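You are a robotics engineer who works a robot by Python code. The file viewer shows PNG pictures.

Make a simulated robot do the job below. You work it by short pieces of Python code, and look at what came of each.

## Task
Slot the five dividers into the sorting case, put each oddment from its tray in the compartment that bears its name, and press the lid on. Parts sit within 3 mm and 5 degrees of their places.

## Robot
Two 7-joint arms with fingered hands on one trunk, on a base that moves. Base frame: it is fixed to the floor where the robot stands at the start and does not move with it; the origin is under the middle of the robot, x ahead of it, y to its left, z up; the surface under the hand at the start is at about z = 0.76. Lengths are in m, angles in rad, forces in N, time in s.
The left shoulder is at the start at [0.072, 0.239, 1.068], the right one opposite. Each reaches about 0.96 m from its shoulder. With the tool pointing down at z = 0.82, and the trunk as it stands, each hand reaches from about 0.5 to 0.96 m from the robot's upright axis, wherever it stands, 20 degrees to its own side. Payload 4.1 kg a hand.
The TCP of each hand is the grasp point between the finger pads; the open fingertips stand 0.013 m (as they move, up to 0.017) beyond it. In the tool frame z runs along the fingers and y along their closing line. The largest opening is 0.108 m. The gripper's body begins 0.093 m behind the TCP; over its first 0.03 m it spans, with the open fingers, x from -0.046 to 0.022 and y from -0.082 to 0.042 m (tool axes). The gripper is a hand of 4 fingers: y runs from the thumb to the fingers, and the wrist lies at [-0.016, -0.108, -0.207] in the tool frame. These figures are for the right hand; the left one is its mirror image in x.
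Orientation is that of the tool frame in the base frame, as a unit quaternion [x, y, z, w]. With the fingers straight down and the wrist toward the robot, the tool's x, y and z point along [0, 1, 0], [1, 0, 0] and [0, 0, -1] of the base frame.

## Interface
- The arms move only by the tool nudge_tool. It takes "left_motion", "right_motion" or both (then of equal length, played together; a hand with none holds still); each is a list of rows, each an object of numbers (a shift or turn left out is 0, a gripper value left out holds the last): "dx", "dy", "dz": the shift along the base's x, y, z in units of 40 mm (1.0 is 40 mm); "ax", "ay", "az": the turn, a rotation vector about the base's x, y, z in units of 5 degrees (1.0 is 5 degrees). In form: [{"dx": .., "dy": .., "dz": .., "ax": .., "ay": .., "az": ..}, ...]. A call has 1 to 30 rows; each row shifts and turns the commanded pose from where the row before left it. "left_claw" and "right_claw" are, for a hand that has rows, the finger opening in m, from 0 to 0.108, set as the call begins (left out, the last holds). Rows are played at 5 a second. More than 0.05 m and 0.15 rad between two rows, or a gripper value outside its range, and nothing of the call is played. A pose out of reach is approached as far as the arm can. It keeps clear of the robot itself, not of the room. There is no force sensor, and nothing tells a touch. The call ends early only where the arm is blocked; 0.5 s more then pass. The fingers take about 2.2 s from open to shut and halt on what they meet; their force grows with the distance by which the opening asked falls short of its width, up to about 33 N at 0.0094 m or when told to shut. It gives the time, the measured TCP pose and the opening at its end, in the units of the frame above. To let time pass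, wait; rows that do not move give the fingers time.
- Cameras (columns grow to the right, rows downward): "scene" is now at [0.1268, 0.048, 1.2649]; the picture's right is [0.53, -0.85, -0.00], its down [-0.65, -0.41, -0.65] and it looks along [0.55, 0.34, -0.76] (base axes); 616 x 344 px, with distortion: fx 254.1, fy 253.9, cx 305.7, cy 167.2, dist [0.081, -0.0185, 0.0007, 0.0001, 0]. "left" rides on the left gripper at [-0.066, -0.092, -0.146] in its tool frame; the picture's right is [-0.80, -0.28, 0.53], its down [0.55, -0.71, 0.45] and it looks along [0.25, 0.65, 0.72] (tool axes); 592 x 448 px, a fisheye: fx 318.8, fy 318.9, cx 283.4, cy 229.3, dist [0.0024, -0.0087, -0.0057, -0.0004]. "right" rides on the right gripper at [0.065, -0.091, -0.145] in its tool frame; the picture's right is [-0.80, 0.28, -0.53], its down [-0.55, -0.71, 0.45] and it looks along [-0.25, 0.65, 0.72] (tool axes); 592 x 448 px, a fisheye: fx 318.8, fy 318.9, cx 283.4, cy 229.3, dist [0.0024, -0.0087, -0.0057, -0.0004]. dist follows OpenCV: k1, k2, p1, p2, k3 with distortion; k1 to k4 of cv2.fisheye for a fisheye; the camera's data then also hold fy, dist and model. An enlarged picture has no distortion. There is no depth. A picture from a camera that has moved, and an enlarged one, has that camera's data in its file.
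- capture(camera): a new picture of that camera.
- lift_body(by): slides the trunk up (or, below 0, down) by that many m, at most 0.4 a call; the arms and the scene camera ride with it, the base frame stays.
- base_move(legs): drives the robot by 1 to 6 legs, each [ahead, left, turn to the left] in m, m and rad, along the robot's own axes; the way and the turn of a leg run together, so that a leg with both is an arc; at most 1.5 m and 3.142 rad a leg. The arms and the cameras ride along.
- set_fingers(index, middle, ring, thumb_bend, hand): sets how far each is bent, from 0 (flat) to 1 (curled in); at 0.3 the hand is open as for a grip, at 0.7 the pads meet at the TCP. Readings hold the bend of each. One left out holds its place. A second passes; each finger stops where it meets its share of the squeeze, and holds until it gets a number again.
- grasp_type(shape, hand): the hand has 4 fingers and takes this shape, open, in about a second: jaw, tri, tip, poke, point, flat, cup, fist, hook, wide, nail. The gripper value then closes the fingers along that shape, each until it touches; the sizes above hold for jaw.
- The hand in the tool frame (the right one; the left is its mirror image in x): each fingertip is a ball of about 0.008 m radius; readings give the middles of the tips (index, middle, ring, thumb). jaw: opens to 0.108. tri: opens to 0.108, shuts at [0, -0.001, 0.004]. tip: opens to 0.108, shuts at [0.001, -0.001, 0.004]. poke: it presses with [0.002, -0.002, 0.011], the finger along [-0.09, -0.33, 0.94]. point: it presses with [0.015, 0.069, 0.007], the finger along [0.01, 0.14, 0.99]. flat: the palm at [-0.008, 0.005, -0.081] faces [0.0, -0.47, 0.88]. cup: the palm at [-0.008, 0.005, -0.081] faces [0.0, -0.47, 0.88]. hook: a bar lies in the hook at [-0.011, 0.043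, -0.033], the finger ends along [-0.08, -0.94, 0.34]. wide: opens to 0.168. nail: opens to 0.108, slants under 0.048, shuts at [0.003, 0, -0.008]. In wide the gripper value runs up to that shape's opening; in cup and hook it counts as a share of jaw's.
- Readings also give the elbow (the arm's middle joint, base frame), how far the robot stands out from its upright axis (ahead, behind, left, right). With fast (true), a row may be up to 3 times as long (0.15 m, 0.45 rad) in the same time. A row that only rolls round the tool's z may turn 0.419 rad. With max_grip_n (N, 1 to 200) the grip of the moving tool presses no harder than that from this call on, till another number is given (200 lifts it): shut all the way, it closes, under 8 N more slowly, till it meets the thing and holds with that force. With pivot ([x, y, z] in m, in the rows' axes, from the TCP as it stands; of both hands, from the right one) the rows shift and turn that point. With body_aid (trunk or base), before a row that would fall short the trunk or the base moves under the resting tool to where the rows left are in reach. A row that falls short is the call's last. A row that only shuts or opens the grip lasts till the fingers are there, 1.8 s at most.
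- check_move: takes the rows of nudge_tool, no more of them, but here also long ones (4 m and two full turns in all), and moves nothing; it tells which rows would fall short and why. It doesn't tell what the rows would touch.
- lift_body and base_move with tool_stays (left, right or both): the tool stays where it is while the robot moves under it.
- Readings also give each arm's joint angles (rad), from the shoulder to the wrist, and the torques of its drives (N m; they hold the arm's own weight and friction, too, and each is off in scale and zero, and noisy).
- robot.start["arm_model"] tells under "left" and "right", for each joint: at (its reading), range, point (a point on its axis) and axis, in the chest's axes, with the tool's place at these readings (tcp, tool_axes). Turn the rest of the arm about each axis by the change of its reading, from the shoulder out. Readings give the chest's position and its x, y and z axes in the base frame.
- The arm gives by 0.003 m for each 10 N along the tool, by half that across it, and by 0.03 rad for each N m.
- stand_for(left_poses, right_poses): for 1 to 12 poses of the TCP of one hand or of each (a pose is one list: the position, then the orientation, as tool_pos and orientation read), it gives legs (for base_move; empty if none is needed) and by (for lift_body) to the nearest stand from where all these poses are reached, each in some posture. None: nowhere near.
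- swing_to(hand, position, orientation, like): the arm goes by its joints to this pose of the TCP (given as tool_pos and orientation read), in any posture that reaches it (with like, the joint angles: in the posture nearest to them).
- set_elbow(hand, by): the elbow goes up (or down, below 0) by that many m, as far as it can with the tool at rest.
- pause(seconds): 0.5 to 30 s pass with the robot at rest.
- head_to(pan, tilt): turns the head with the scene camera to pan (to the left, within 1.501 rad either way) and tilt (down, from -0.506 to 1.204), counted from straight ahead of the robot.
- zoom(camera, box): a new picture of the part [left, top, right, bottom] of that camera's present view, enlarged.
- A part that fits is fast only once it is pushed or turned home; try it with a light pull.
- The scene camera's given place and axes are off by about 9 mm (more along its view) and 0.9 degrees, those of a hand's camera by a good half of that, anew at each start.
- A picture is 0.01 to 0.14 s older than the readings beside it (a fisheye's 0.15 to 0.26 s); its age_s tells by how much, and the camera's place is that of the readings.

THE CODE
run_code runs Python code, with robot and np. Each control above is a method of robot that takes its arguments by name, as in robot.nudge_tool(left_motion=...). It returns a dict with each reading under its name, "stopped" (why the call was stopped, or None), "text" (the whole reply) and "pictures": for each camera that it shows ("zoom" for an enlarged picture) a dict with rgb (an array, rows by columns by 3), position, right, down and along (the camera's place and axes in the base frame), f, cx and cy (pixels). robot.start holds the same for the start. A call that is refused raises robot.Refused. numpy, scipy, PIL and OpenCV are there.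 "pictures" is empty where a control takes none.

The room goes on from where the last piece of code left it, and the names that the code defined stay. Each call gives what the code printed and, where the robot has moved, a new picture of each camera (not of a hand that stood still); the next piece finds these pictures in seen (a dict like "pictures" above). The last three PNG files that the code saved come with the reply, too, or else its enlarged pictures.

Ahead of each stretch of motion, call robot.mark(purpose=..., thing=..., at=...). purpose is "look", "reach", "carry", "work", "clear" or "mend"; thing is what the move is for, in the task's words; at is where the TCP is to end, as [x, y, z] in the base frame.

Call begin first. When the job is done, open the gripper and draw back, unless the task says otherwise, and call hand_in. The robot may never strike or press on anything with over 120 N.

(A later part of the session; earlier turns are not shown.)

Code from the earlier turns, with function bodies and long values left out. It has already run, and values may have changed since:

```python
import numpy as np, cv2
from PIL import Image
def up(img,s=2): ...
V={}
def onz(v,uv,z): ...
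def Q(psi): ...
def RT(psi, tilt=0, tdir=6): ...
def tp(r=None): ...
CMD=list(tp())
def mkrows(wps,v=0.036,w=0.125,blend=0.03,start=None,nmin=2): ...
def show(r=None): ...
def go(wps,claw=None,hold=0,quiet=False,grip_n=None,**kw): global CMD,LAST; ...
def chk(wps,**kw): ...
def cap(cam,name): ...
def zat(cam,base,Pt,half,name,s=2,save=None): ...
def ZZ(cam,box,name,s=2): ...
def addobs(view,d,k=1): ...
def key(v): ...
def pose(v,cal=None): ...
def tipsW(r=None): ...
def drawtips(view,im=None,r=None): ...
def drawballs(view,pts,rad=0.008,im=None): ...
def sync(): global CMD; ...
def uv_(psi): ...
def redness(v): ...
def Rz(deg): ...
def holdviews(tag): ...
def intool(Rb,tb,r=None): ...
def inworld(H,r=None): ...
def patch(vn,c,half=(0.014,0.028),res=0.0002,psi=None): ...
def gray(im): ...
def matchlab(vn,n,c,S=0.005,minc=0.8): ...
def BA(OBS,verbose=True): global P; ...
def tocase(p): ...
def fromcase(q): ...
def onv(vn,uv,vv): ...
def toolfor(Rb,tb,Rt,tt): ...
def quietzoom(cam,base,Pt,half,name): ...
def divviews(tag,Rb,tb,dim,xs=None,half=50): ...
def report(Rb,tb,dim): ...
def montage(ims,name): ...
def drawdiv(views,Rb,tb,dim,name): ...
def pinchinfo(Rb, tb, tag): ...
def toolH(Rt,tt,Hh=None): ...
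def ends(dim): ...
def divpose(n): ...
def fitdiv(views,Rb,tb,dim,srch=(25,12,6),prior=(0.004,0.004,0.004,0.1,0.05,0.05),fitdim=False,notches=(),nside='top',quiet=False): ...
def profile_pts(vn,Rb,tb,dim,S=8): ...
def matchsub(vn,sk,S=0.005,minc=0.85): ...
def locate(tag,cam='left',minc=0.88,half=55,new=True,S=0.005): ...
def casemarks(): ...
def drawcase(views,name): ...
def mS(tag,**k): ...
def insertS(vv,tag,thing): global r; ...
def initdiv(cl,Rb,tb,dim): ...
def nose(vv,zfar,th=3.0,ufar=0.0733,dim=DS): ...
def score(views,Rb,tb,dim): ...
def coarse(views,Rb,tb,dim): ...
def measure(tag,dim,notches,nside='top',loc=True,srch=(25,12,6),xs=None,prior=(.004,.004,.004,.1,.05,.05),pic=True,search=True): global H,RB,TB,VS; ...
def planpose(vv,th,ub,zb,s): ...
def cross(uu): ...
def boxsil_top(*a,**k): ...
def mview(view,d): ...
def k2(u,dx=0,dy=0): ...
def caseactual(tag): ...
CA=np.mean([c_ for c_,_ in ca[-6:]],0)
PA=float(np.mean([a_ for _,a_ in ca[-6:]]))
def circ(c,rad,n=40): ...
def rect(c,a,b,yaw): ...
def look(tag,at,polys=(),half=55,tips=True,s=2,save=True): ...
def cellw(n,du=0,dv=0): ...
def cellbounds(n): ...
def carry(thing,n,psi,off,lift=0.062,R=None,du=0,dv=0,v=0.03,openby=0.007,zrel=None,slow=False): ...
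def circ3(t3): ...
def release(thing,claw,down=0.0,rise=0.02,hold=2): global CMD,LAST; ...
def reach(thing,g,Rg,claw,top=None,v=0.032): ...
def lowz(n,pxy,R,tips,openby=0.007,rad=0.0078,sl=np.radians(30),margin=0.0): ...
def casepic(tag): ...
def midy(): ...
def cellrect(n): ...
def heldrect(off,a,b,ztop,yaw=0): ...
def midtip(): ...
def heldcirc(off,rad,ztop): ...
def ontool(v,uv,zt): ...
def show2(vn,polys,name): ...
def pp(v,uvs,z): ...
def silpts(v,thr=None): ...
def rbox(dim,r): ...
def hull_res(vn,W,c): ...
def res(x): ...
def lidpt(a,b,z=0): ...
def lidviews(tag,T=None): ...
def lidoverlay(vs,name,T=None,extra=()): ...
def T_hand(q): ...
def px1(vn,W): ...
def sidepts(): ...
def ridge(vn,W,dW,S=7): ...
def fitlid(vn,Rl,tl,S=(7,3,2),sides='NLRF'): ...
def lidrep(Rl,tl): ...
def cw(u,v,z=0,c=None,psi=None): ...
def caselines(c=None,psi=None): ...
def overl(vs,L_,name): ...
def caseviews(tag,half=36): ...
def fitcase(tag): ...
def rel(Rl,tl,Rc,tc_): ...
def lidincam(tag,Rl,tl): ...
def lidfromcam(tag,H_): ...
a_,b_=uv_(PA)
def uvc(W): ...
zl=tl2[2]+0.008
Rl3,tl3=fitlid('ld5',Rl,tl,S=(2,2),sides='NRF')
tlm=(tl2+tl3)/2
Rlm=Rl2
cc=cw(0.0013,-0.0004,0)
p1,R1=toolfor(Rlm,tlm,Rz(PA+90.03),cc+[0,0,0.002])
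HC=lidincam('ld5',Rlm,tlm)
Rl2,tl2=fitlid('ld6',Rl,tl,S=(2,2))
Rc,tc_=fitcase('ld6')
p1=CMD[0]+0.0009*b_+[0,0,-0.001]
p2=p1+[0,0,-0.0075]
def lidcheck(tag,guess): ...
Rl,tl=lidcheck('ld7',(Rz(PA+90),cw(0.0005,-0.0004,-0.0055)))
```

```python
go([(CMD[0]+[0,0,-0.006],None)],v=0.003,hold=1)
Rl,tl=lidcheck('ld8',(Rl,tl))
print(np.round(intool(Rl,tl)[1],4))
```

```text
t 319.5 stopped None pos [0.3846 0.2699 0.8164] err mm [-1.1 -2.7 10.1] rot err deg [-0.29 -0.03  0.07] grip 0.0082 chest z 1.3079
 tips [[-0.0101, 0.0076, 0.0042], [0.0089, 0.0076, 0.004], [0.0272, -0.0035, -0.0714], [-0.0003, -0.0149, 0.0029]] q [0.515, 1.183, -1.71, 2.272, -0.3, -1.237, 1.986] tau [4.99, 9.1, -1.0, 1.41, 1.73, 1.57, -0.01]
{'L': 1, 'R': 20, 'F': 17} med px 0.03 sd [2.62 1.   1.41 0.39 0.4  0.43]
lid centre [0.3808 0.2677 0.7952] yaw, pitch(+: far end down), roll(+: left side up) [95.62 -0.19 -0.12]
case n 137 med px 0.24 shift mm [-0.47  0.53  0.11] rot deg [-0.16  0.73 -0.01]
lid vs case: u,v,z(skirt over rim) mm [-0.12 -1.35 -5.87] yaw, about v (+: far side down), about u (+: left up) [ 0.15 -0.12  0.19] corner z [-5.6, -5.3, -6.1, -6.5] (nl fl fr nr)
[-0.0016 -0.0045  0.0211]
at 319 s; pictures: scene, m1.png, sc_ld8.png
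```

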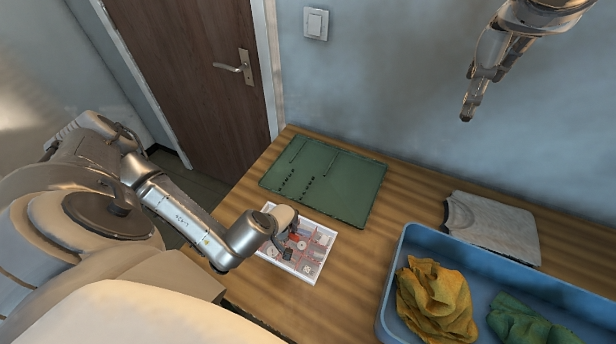

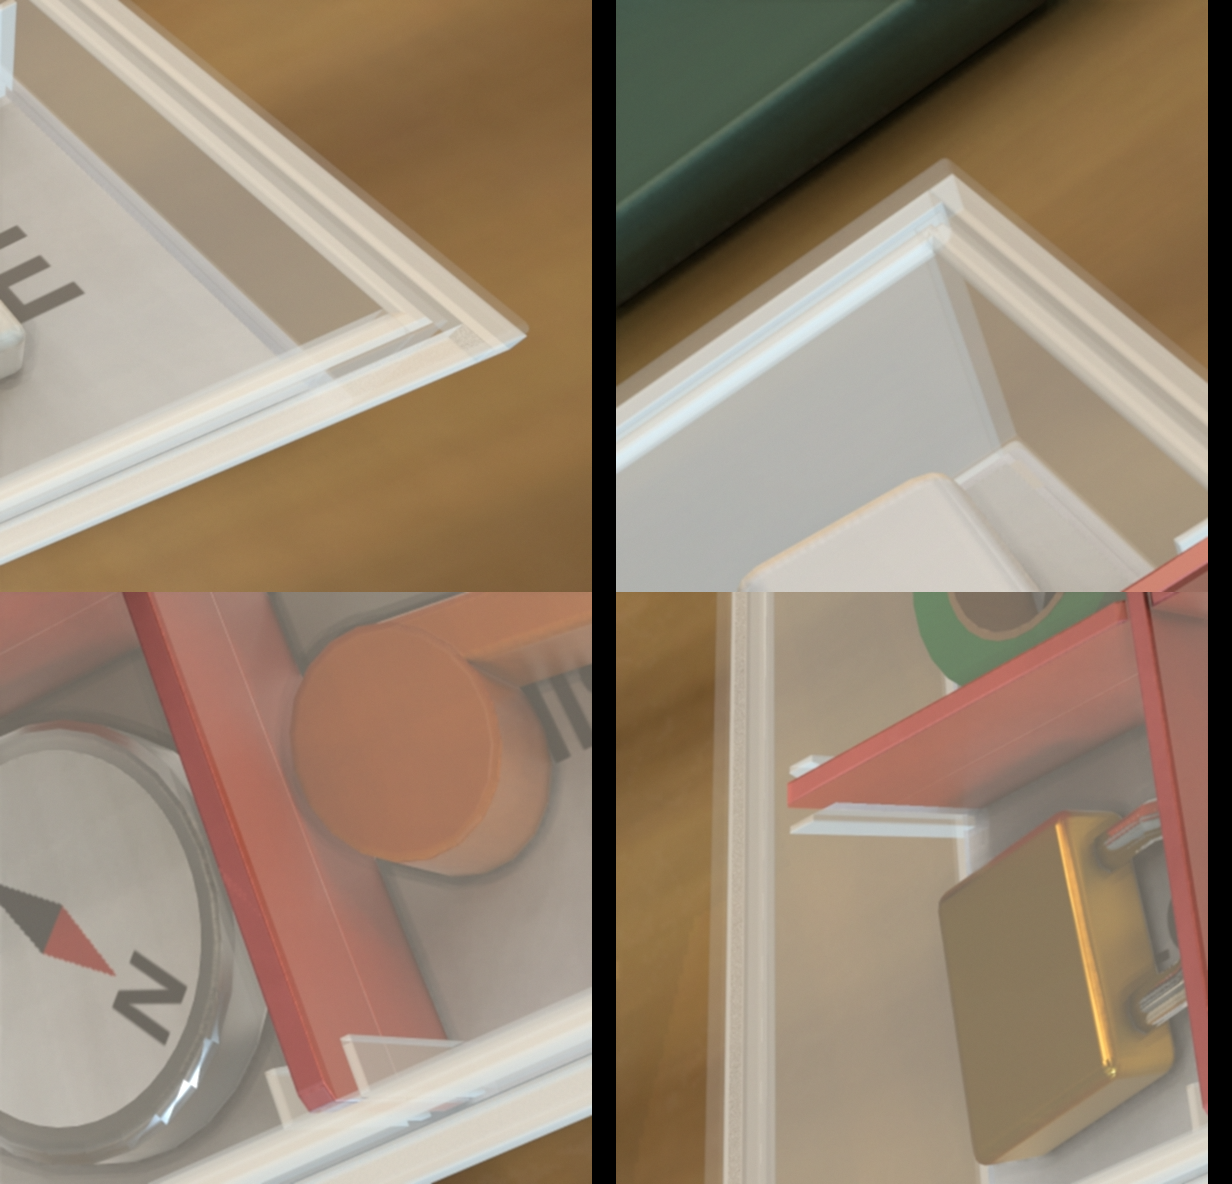

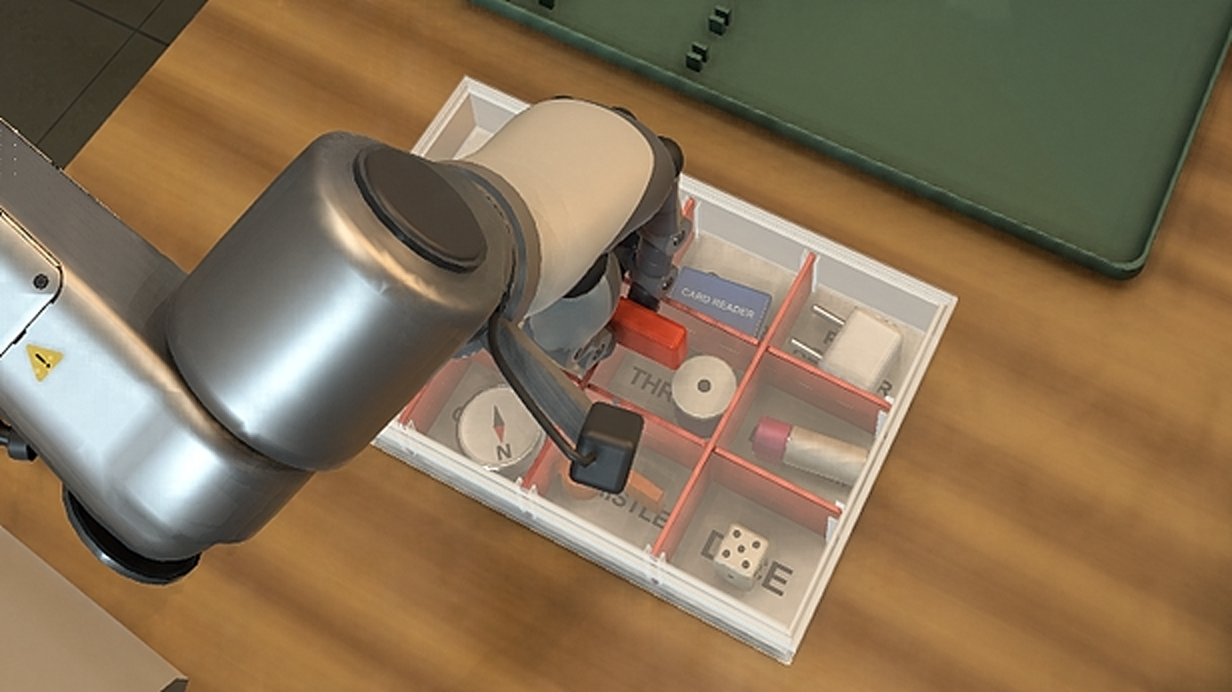

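```python
def crop(vn,x0,y0,w=148):
    im=V[vn]['rgb'][y0:y0+w,x0:x0+w].astype(float); im=np.clip((im-im.min())/(im.max()-im.min())*255,0,255).astype(np.uint8)
    return cv2.resize(im,None,fx=4,fy=4,interpolation=cv2.INTER_CUBIC)
montage([crop('ld8c0',385,250),crop('ld8c1',250,135),crop('ld6c0',395,235),crop('ld6c1',260,115)],'m1.png')
print((pose(V['ld8'])[1]-CA)@np.c_[a_,b_,[0,0,1]])
```

```text
[-0.0953 -0.0632  0.1612]
at 319 s; pictures: m1.png
```

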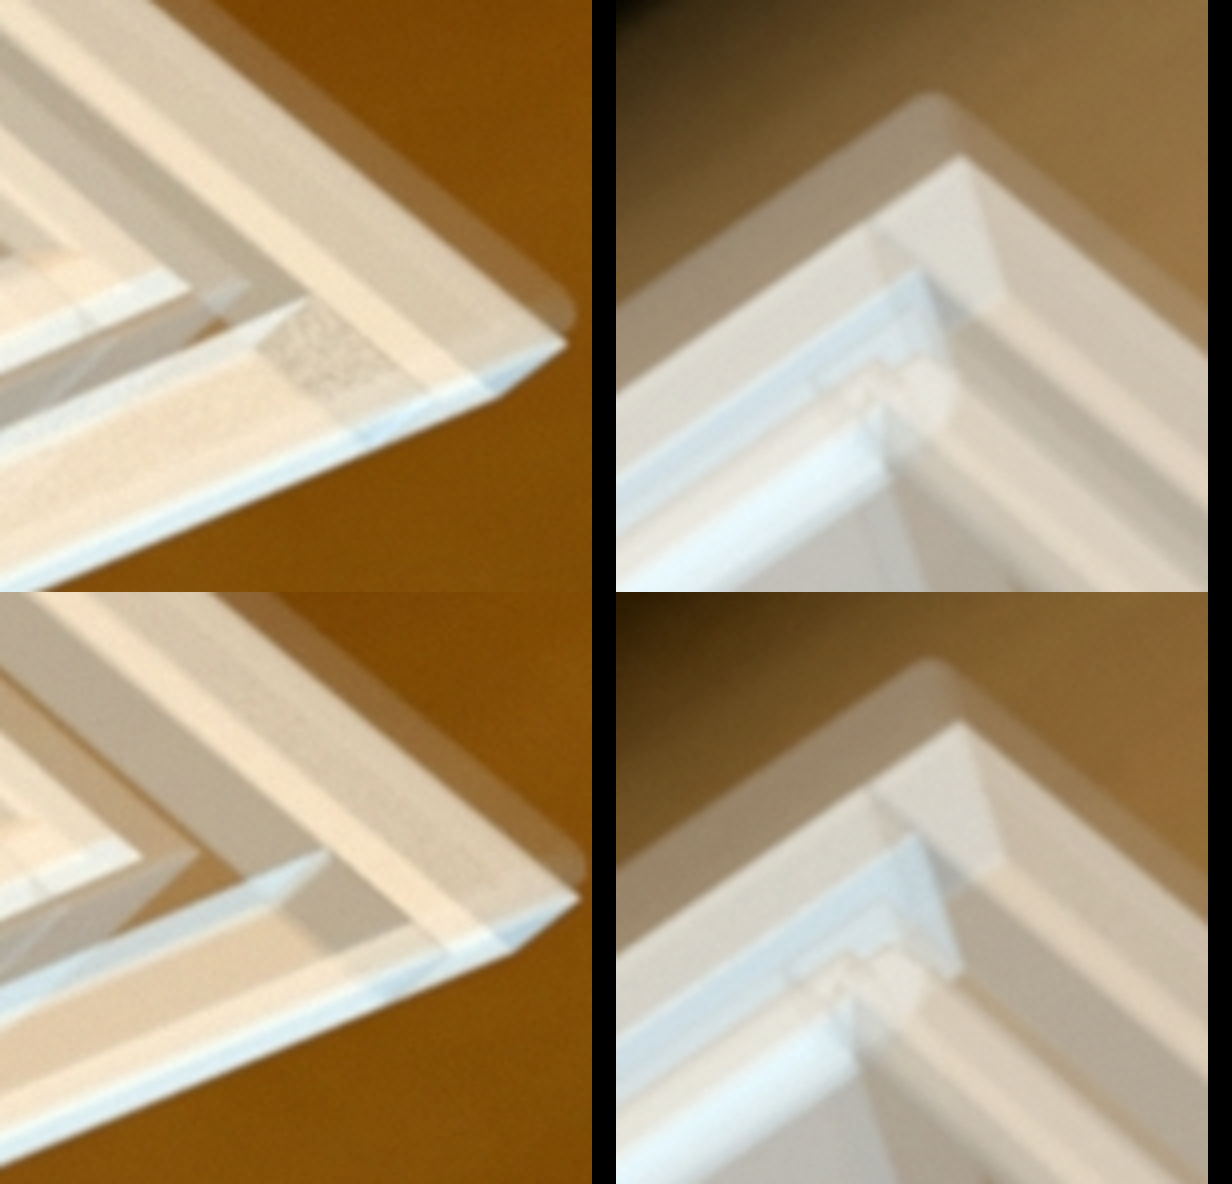

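```python
print(CMD[0])
robot.mark(purpose='work',thing='lid',at=[float(CMD[0][0]),float(CMD[0][1]),0.8205])
go([(np.r_[CMD[0][:2],0.8205],None)],v=0.005,hold=1)
Rl,tl=lidcheck('ld9',(Rl,tl+[0,0,0.001]))
print(np.round(intool(Rl,tl)[1],4))
def cornercrops(tags):
    ims=[]
    for t_ in tags:
        for i,(u,v) in enumerate(((-.079,-.124),(.079,-.124))):
            vn=t_+'c%d'%i; q=px1(vn,cw(u,v,0.001)[None])[0]; ims.append(crop(vn,int(np.clip(q[0]-74,0,444)),int(np.clip(q[1]-74,0,444))))
    montage(ims,'m2.png')
cornercrops(['ld8','ld9'])
```

```text
[0.3857 0.2726 0.8063]
t 321.2 stopped None pos [0.3836 0.272  0.8182] err mm [-2.1 -0.6 -2.3] rot err deg [-0.05  0.06  0.23] grip 0.0061 chest z 1.3064
 tips [[-0.0101, 0.009, 0.0041], [0.0088, 0.0087, 0.0038], [0.0272, -0.0035, -0.0714], [-0.0003, -0.0149, 0.0029]] q [0.529, 1.194, -1.726, 2.295, -0.298, -1.258, 1.99] tau [14.81, 12.87, 7.42, 7.19, -2.59, -0.59, 0.07]
{'L': 1, 'R': 20, 'F': 17} med px 0.03 sd [2.49 0.97 1.37 0.37 0.38 0.4 ]
lid centre [0.3799 0.268  0.7961] yaw, pitch(+: far end down), roll(+: left side up) [95.75 -0.25 -0.09]
case n 142 med px 0.25 shift mm [-1.21  1.29  0.58] rot deg [-0.19  0.76  0.08]
lid vs case: u,v,z(skirt over rim) mm [-0.33 -1.82 -5.43] yaw, about v (+: far side down), about u (+: left up) [ 0.28 -0.09  0.25] corner z [-5.0, -4.8, -5.8, -6.1] (nl fl fr nr)
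[-0.0035 -0.0046  0.022 ]
at 321 s; pictures: scene, m1.png, sc_ld9.png, m2.png
```

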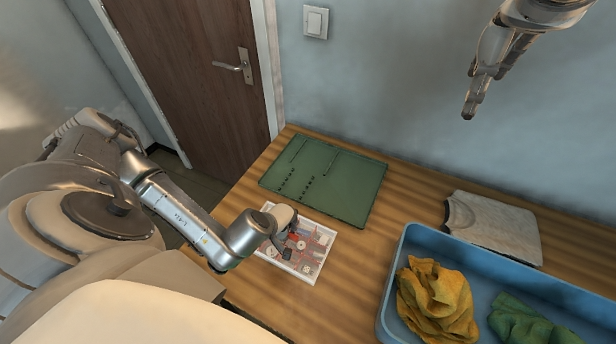

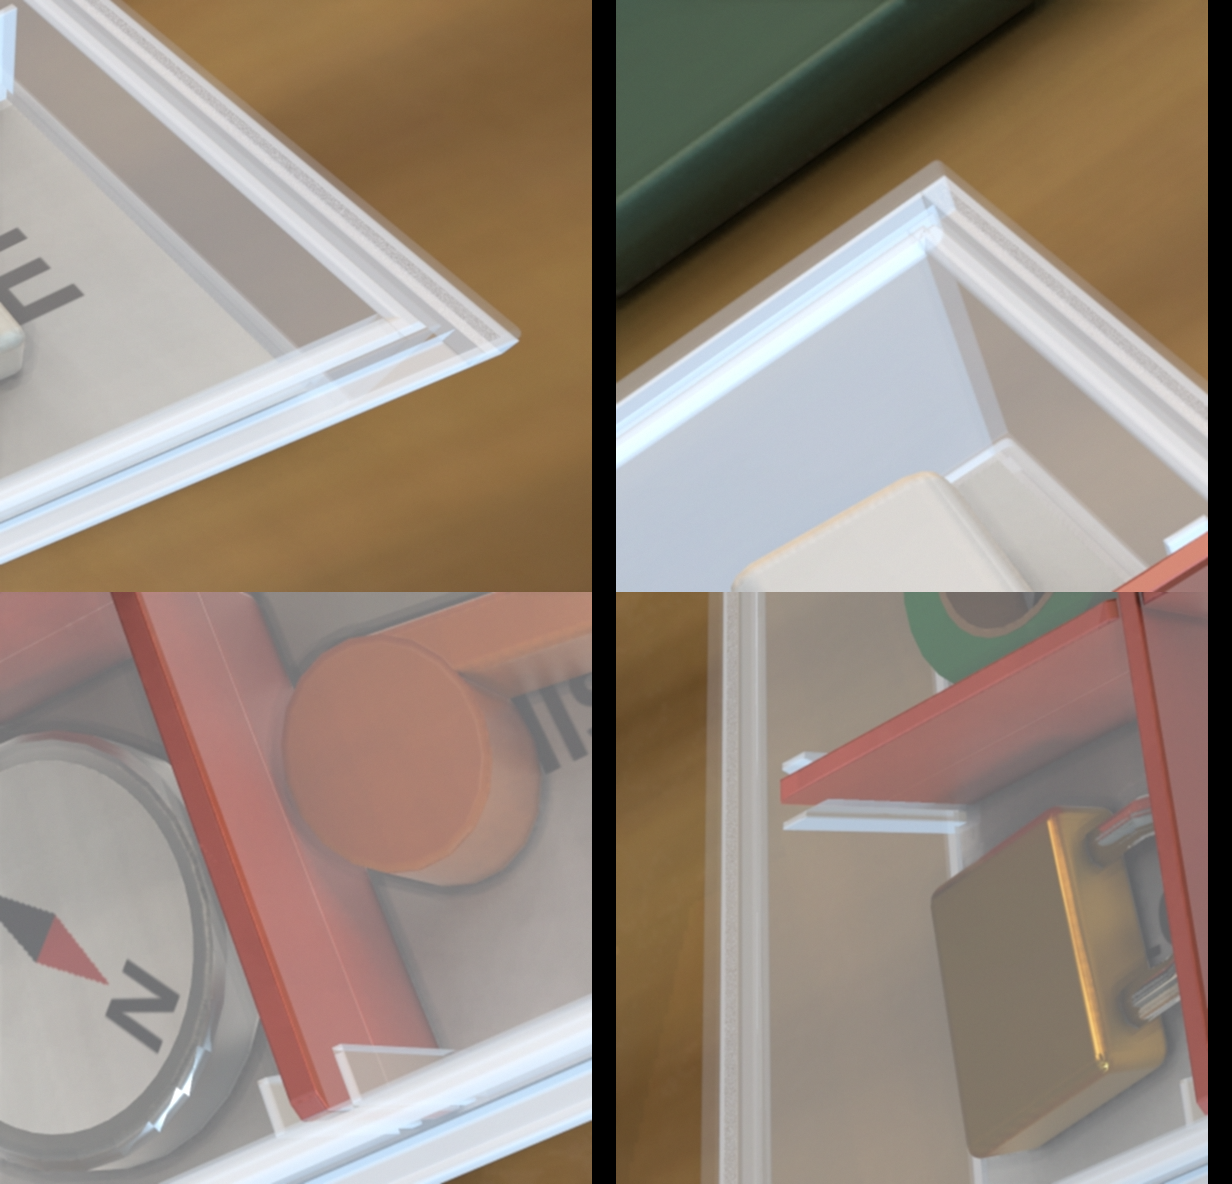

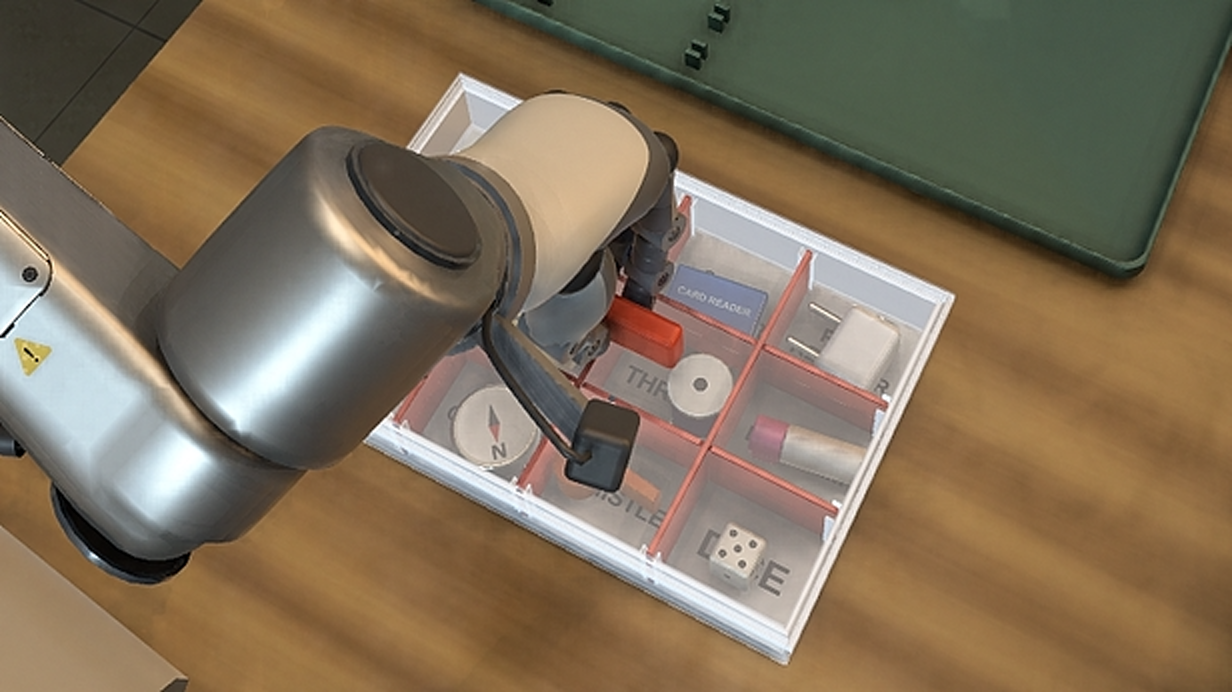

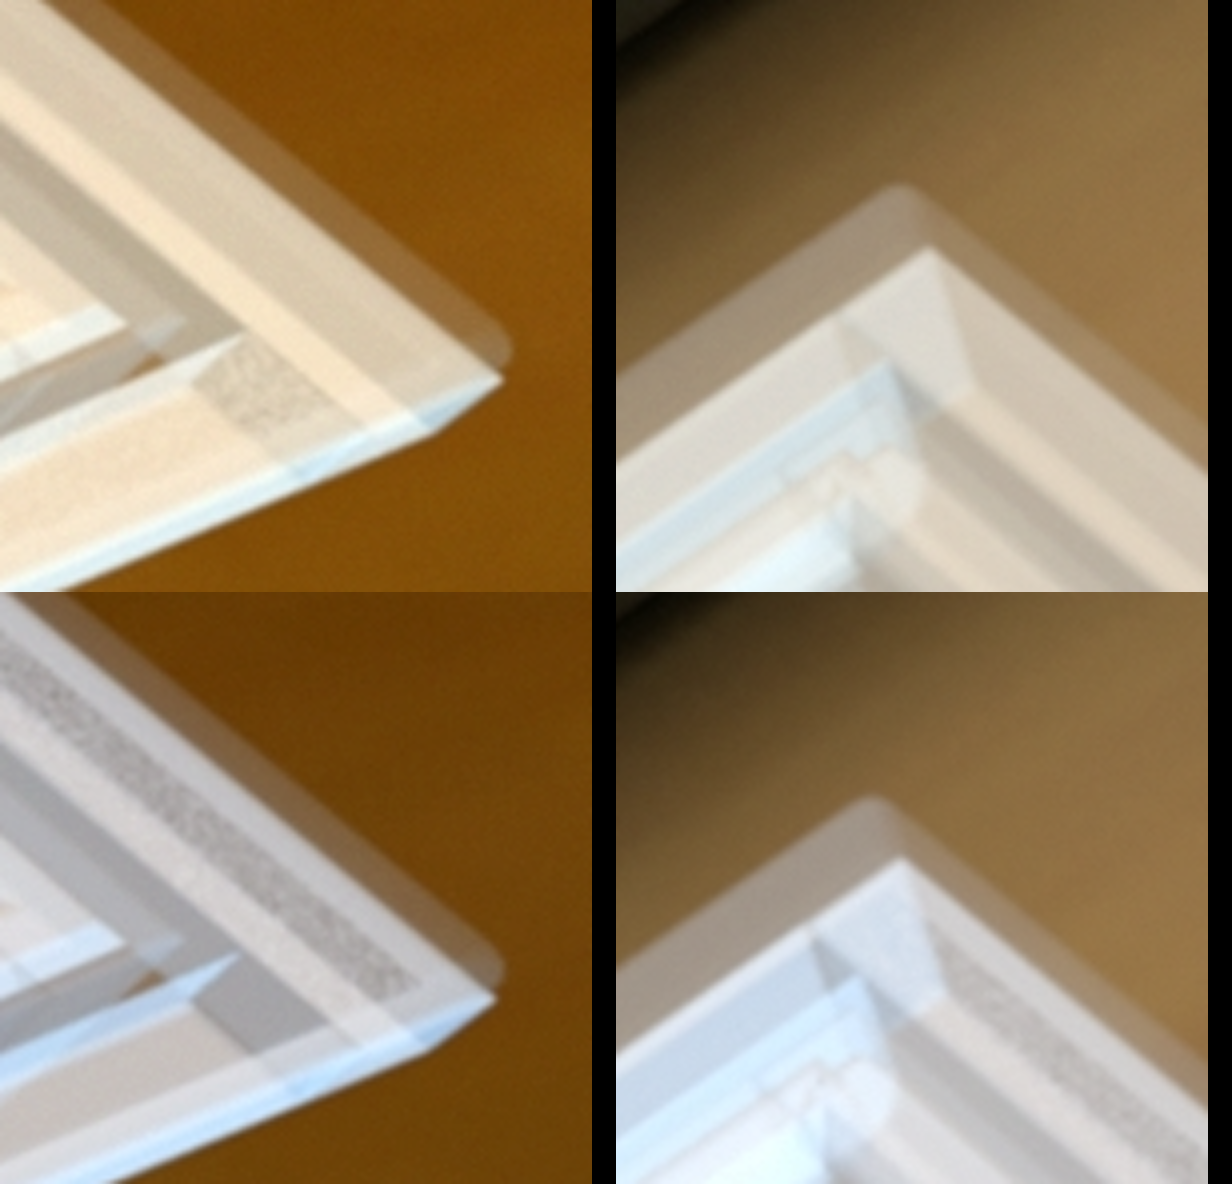

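```python
pEnd=np.array([0.42,0.40,0.95])
robot.mark(purpose='clear',thing='lid',at=[float(x) for x in pEnd])
go([(CMD[0]+[0,0,-0.0028],None)],nmin=1,quiet=True)
release('lid',0.03,down=0.0,rise=0.03,hold=1)
robot.mark(purpose='clear',thing='lid',at=[float(x) for x in pEnd])
go([(CMD[0]+[0,0.005,0.04],None),(pEnd,RT(0))],v=0.032,blend=0.025,claw=0.108,hold=2)
ZZ('scene',[232,190,346,290],'sc_fin')
cap('left','fin'); vn=quietzoom('left','fin',cw(0,0,0),120,'finz')
if vn: Image.fromarray(up(V[vn]['rgb'])).save('finz.png')
```

```text
released, opening 0.0286
t 326.2 stopped None pos [0.4187 0.3987 0.9517] err mm [-1.3 -1.3  1.7] rot err deg [-0.16 -0.16  0.32] grip 0.1048 chest z 1.3081
 tips [[-0.01, 0.0613, 0.0039], [0.009, 0.0619, 0.0037], [0.0268, -0.0077, -0.0604], [0.007, -0.0611, 0.0018]] q [0.642, 1.749, -1.592, 2.402, -0.079, -0.721, 1.81] tau [10.19, 15.05, 7.87, 3.11, -1.04, -0.12, 0.14]
at 326 s; pictures: scene, left, sc_fin.png, finz.png
```

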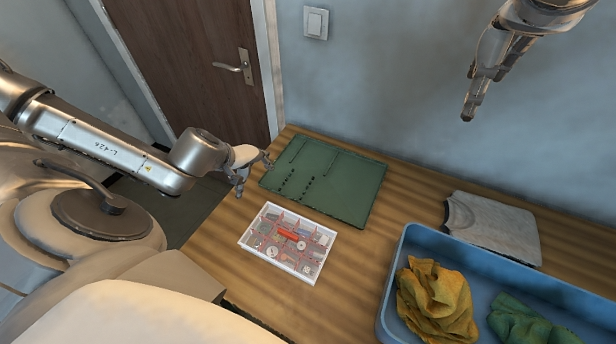

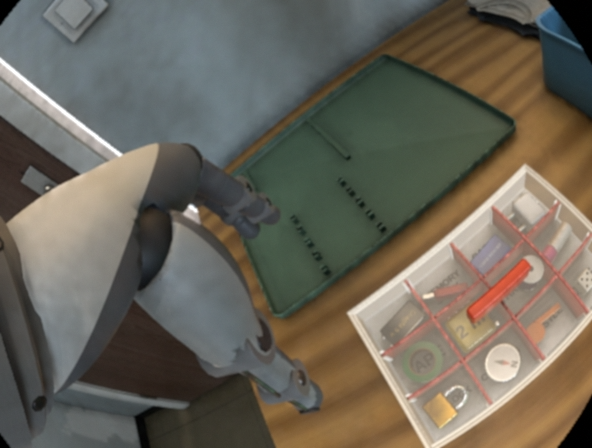

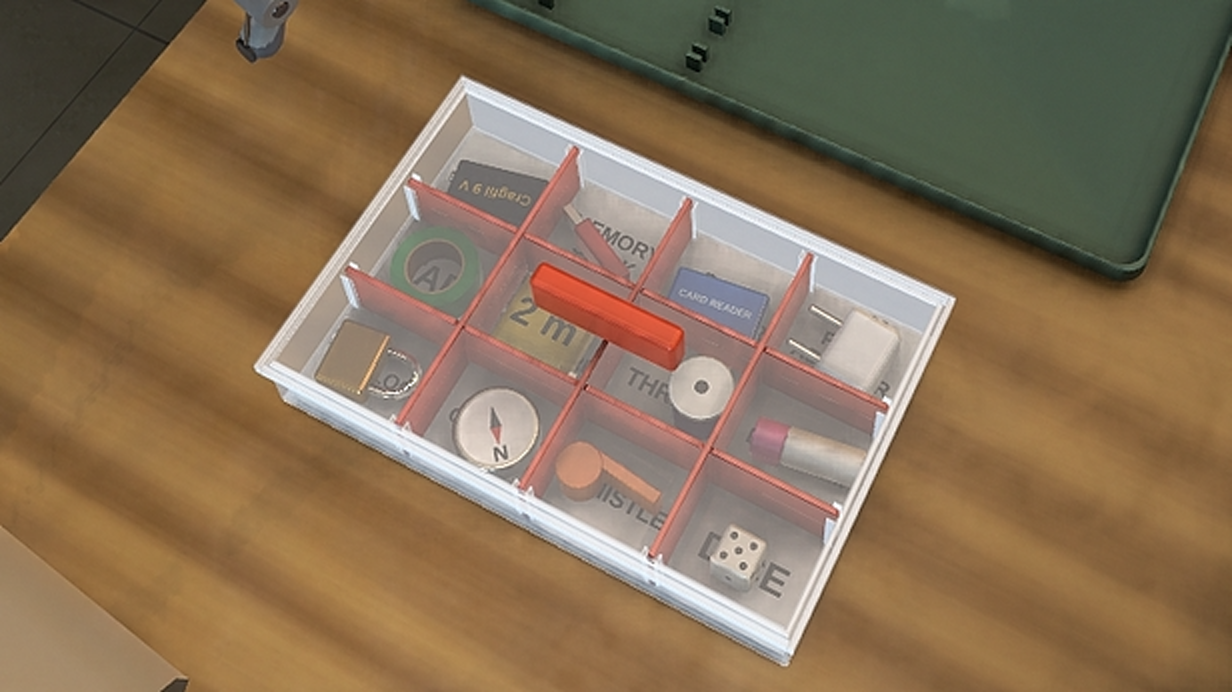

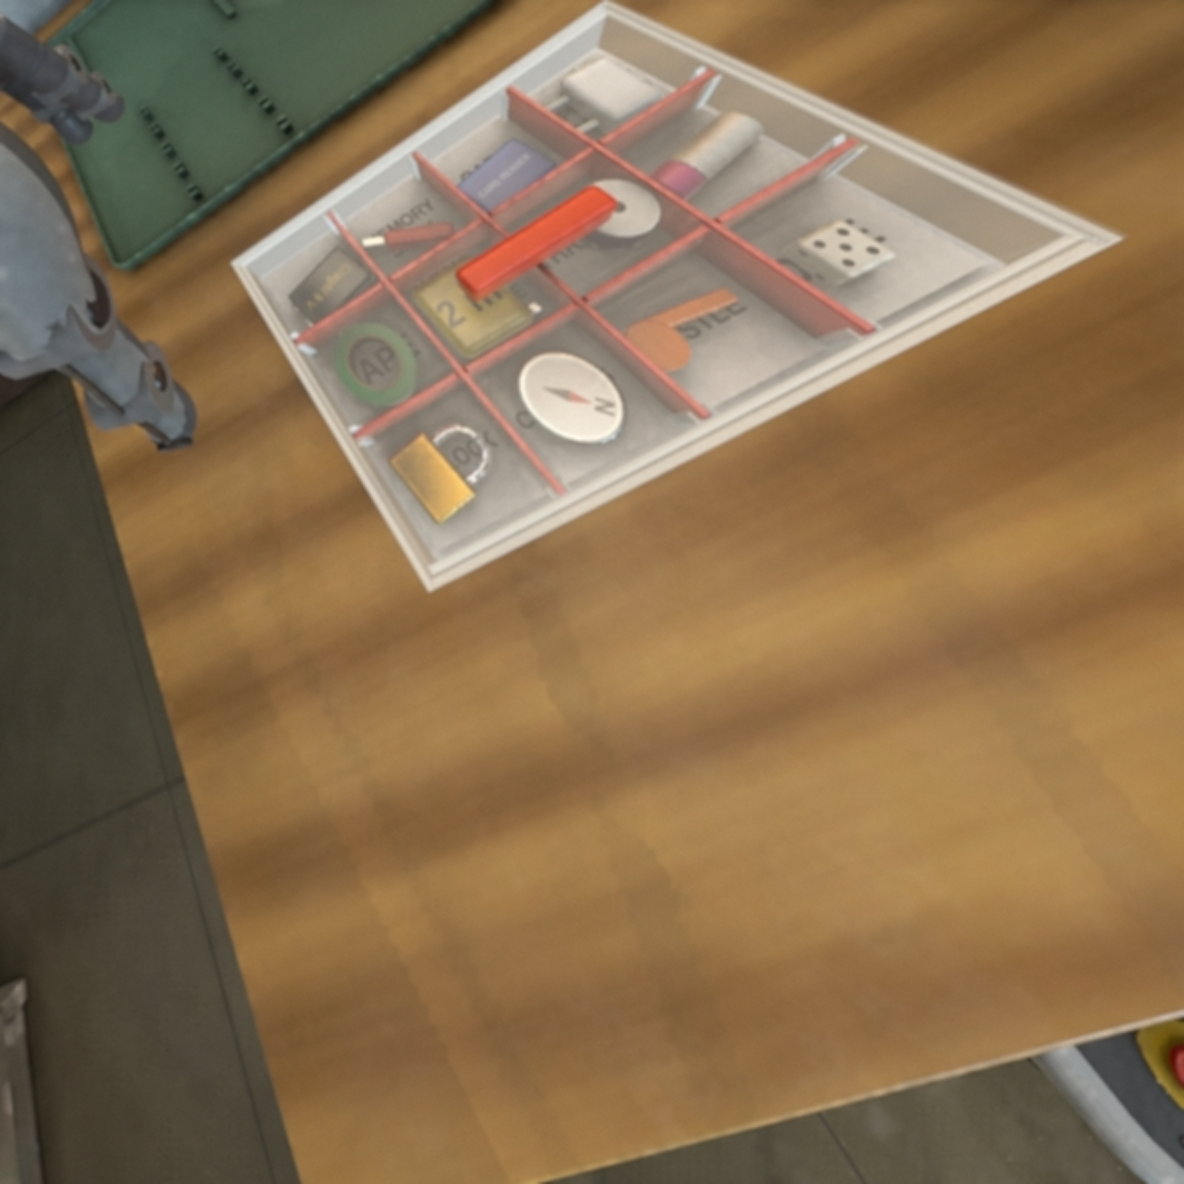

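```python
cap('scene','fs')
ims=[]
for i,(u,v) in enumerate(((-.078,.123),(.078,.123),(-.078,-.123),(.078,-.123))):
    vn=quietzoom('scene','fs',cw(u,v,-0.008),22,'fs%d'%i); ims.append(V[vn]['rgb'])
for i,(u,v) in enumerate(((-.072,.116),(.072,.116))):
    vn=quietzoom('left','fin',cw(u,v,0),22,'fl%d'%i)
    if vn: ims.append(V[vn]['rgb'])
Image.fromarray(np.vstack([np.hstack(ims[:2]),np.hstack(ims[2:4])])).save('m1.png')
if len(ims)>4: montage(ims[4:],'m2.png')
```

```text
at 326 s; pictures: m1.png, m2.png
```

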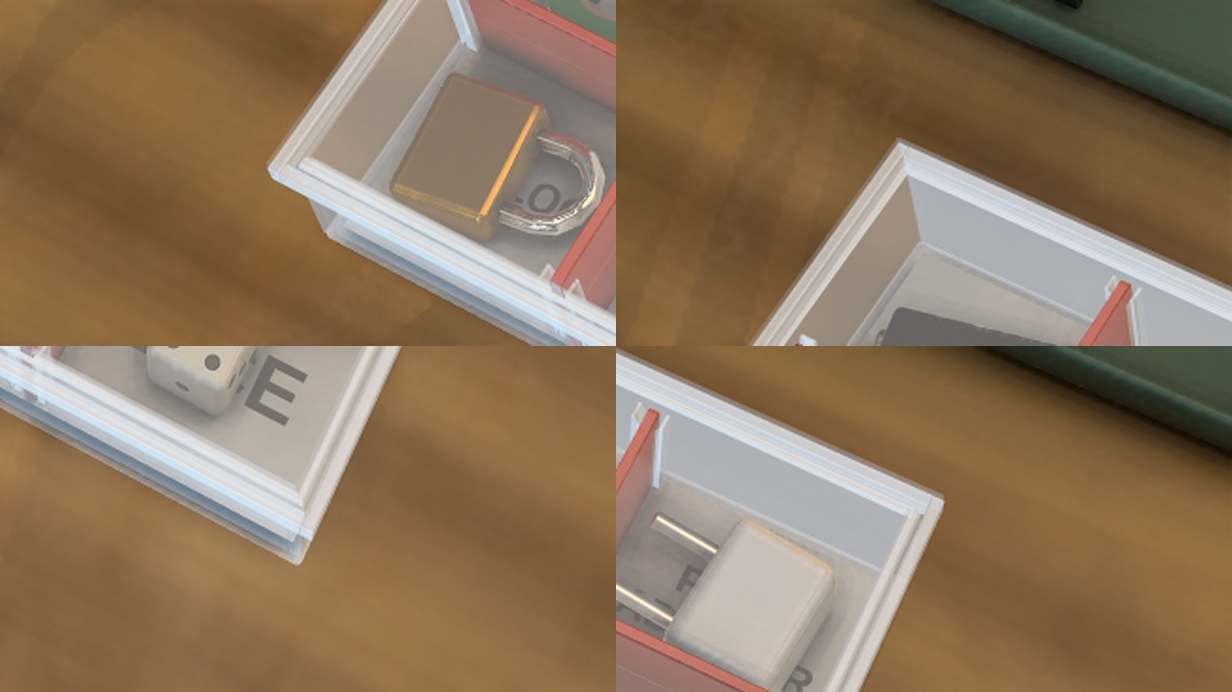

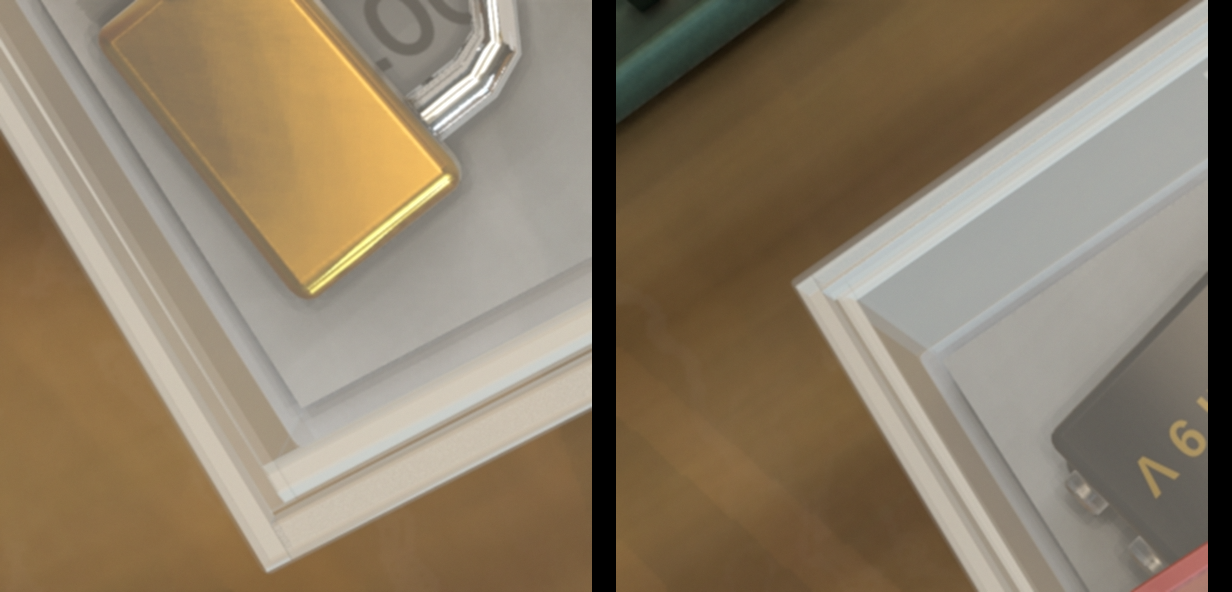

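Request:
hand_in()

```text
Handed in.
```

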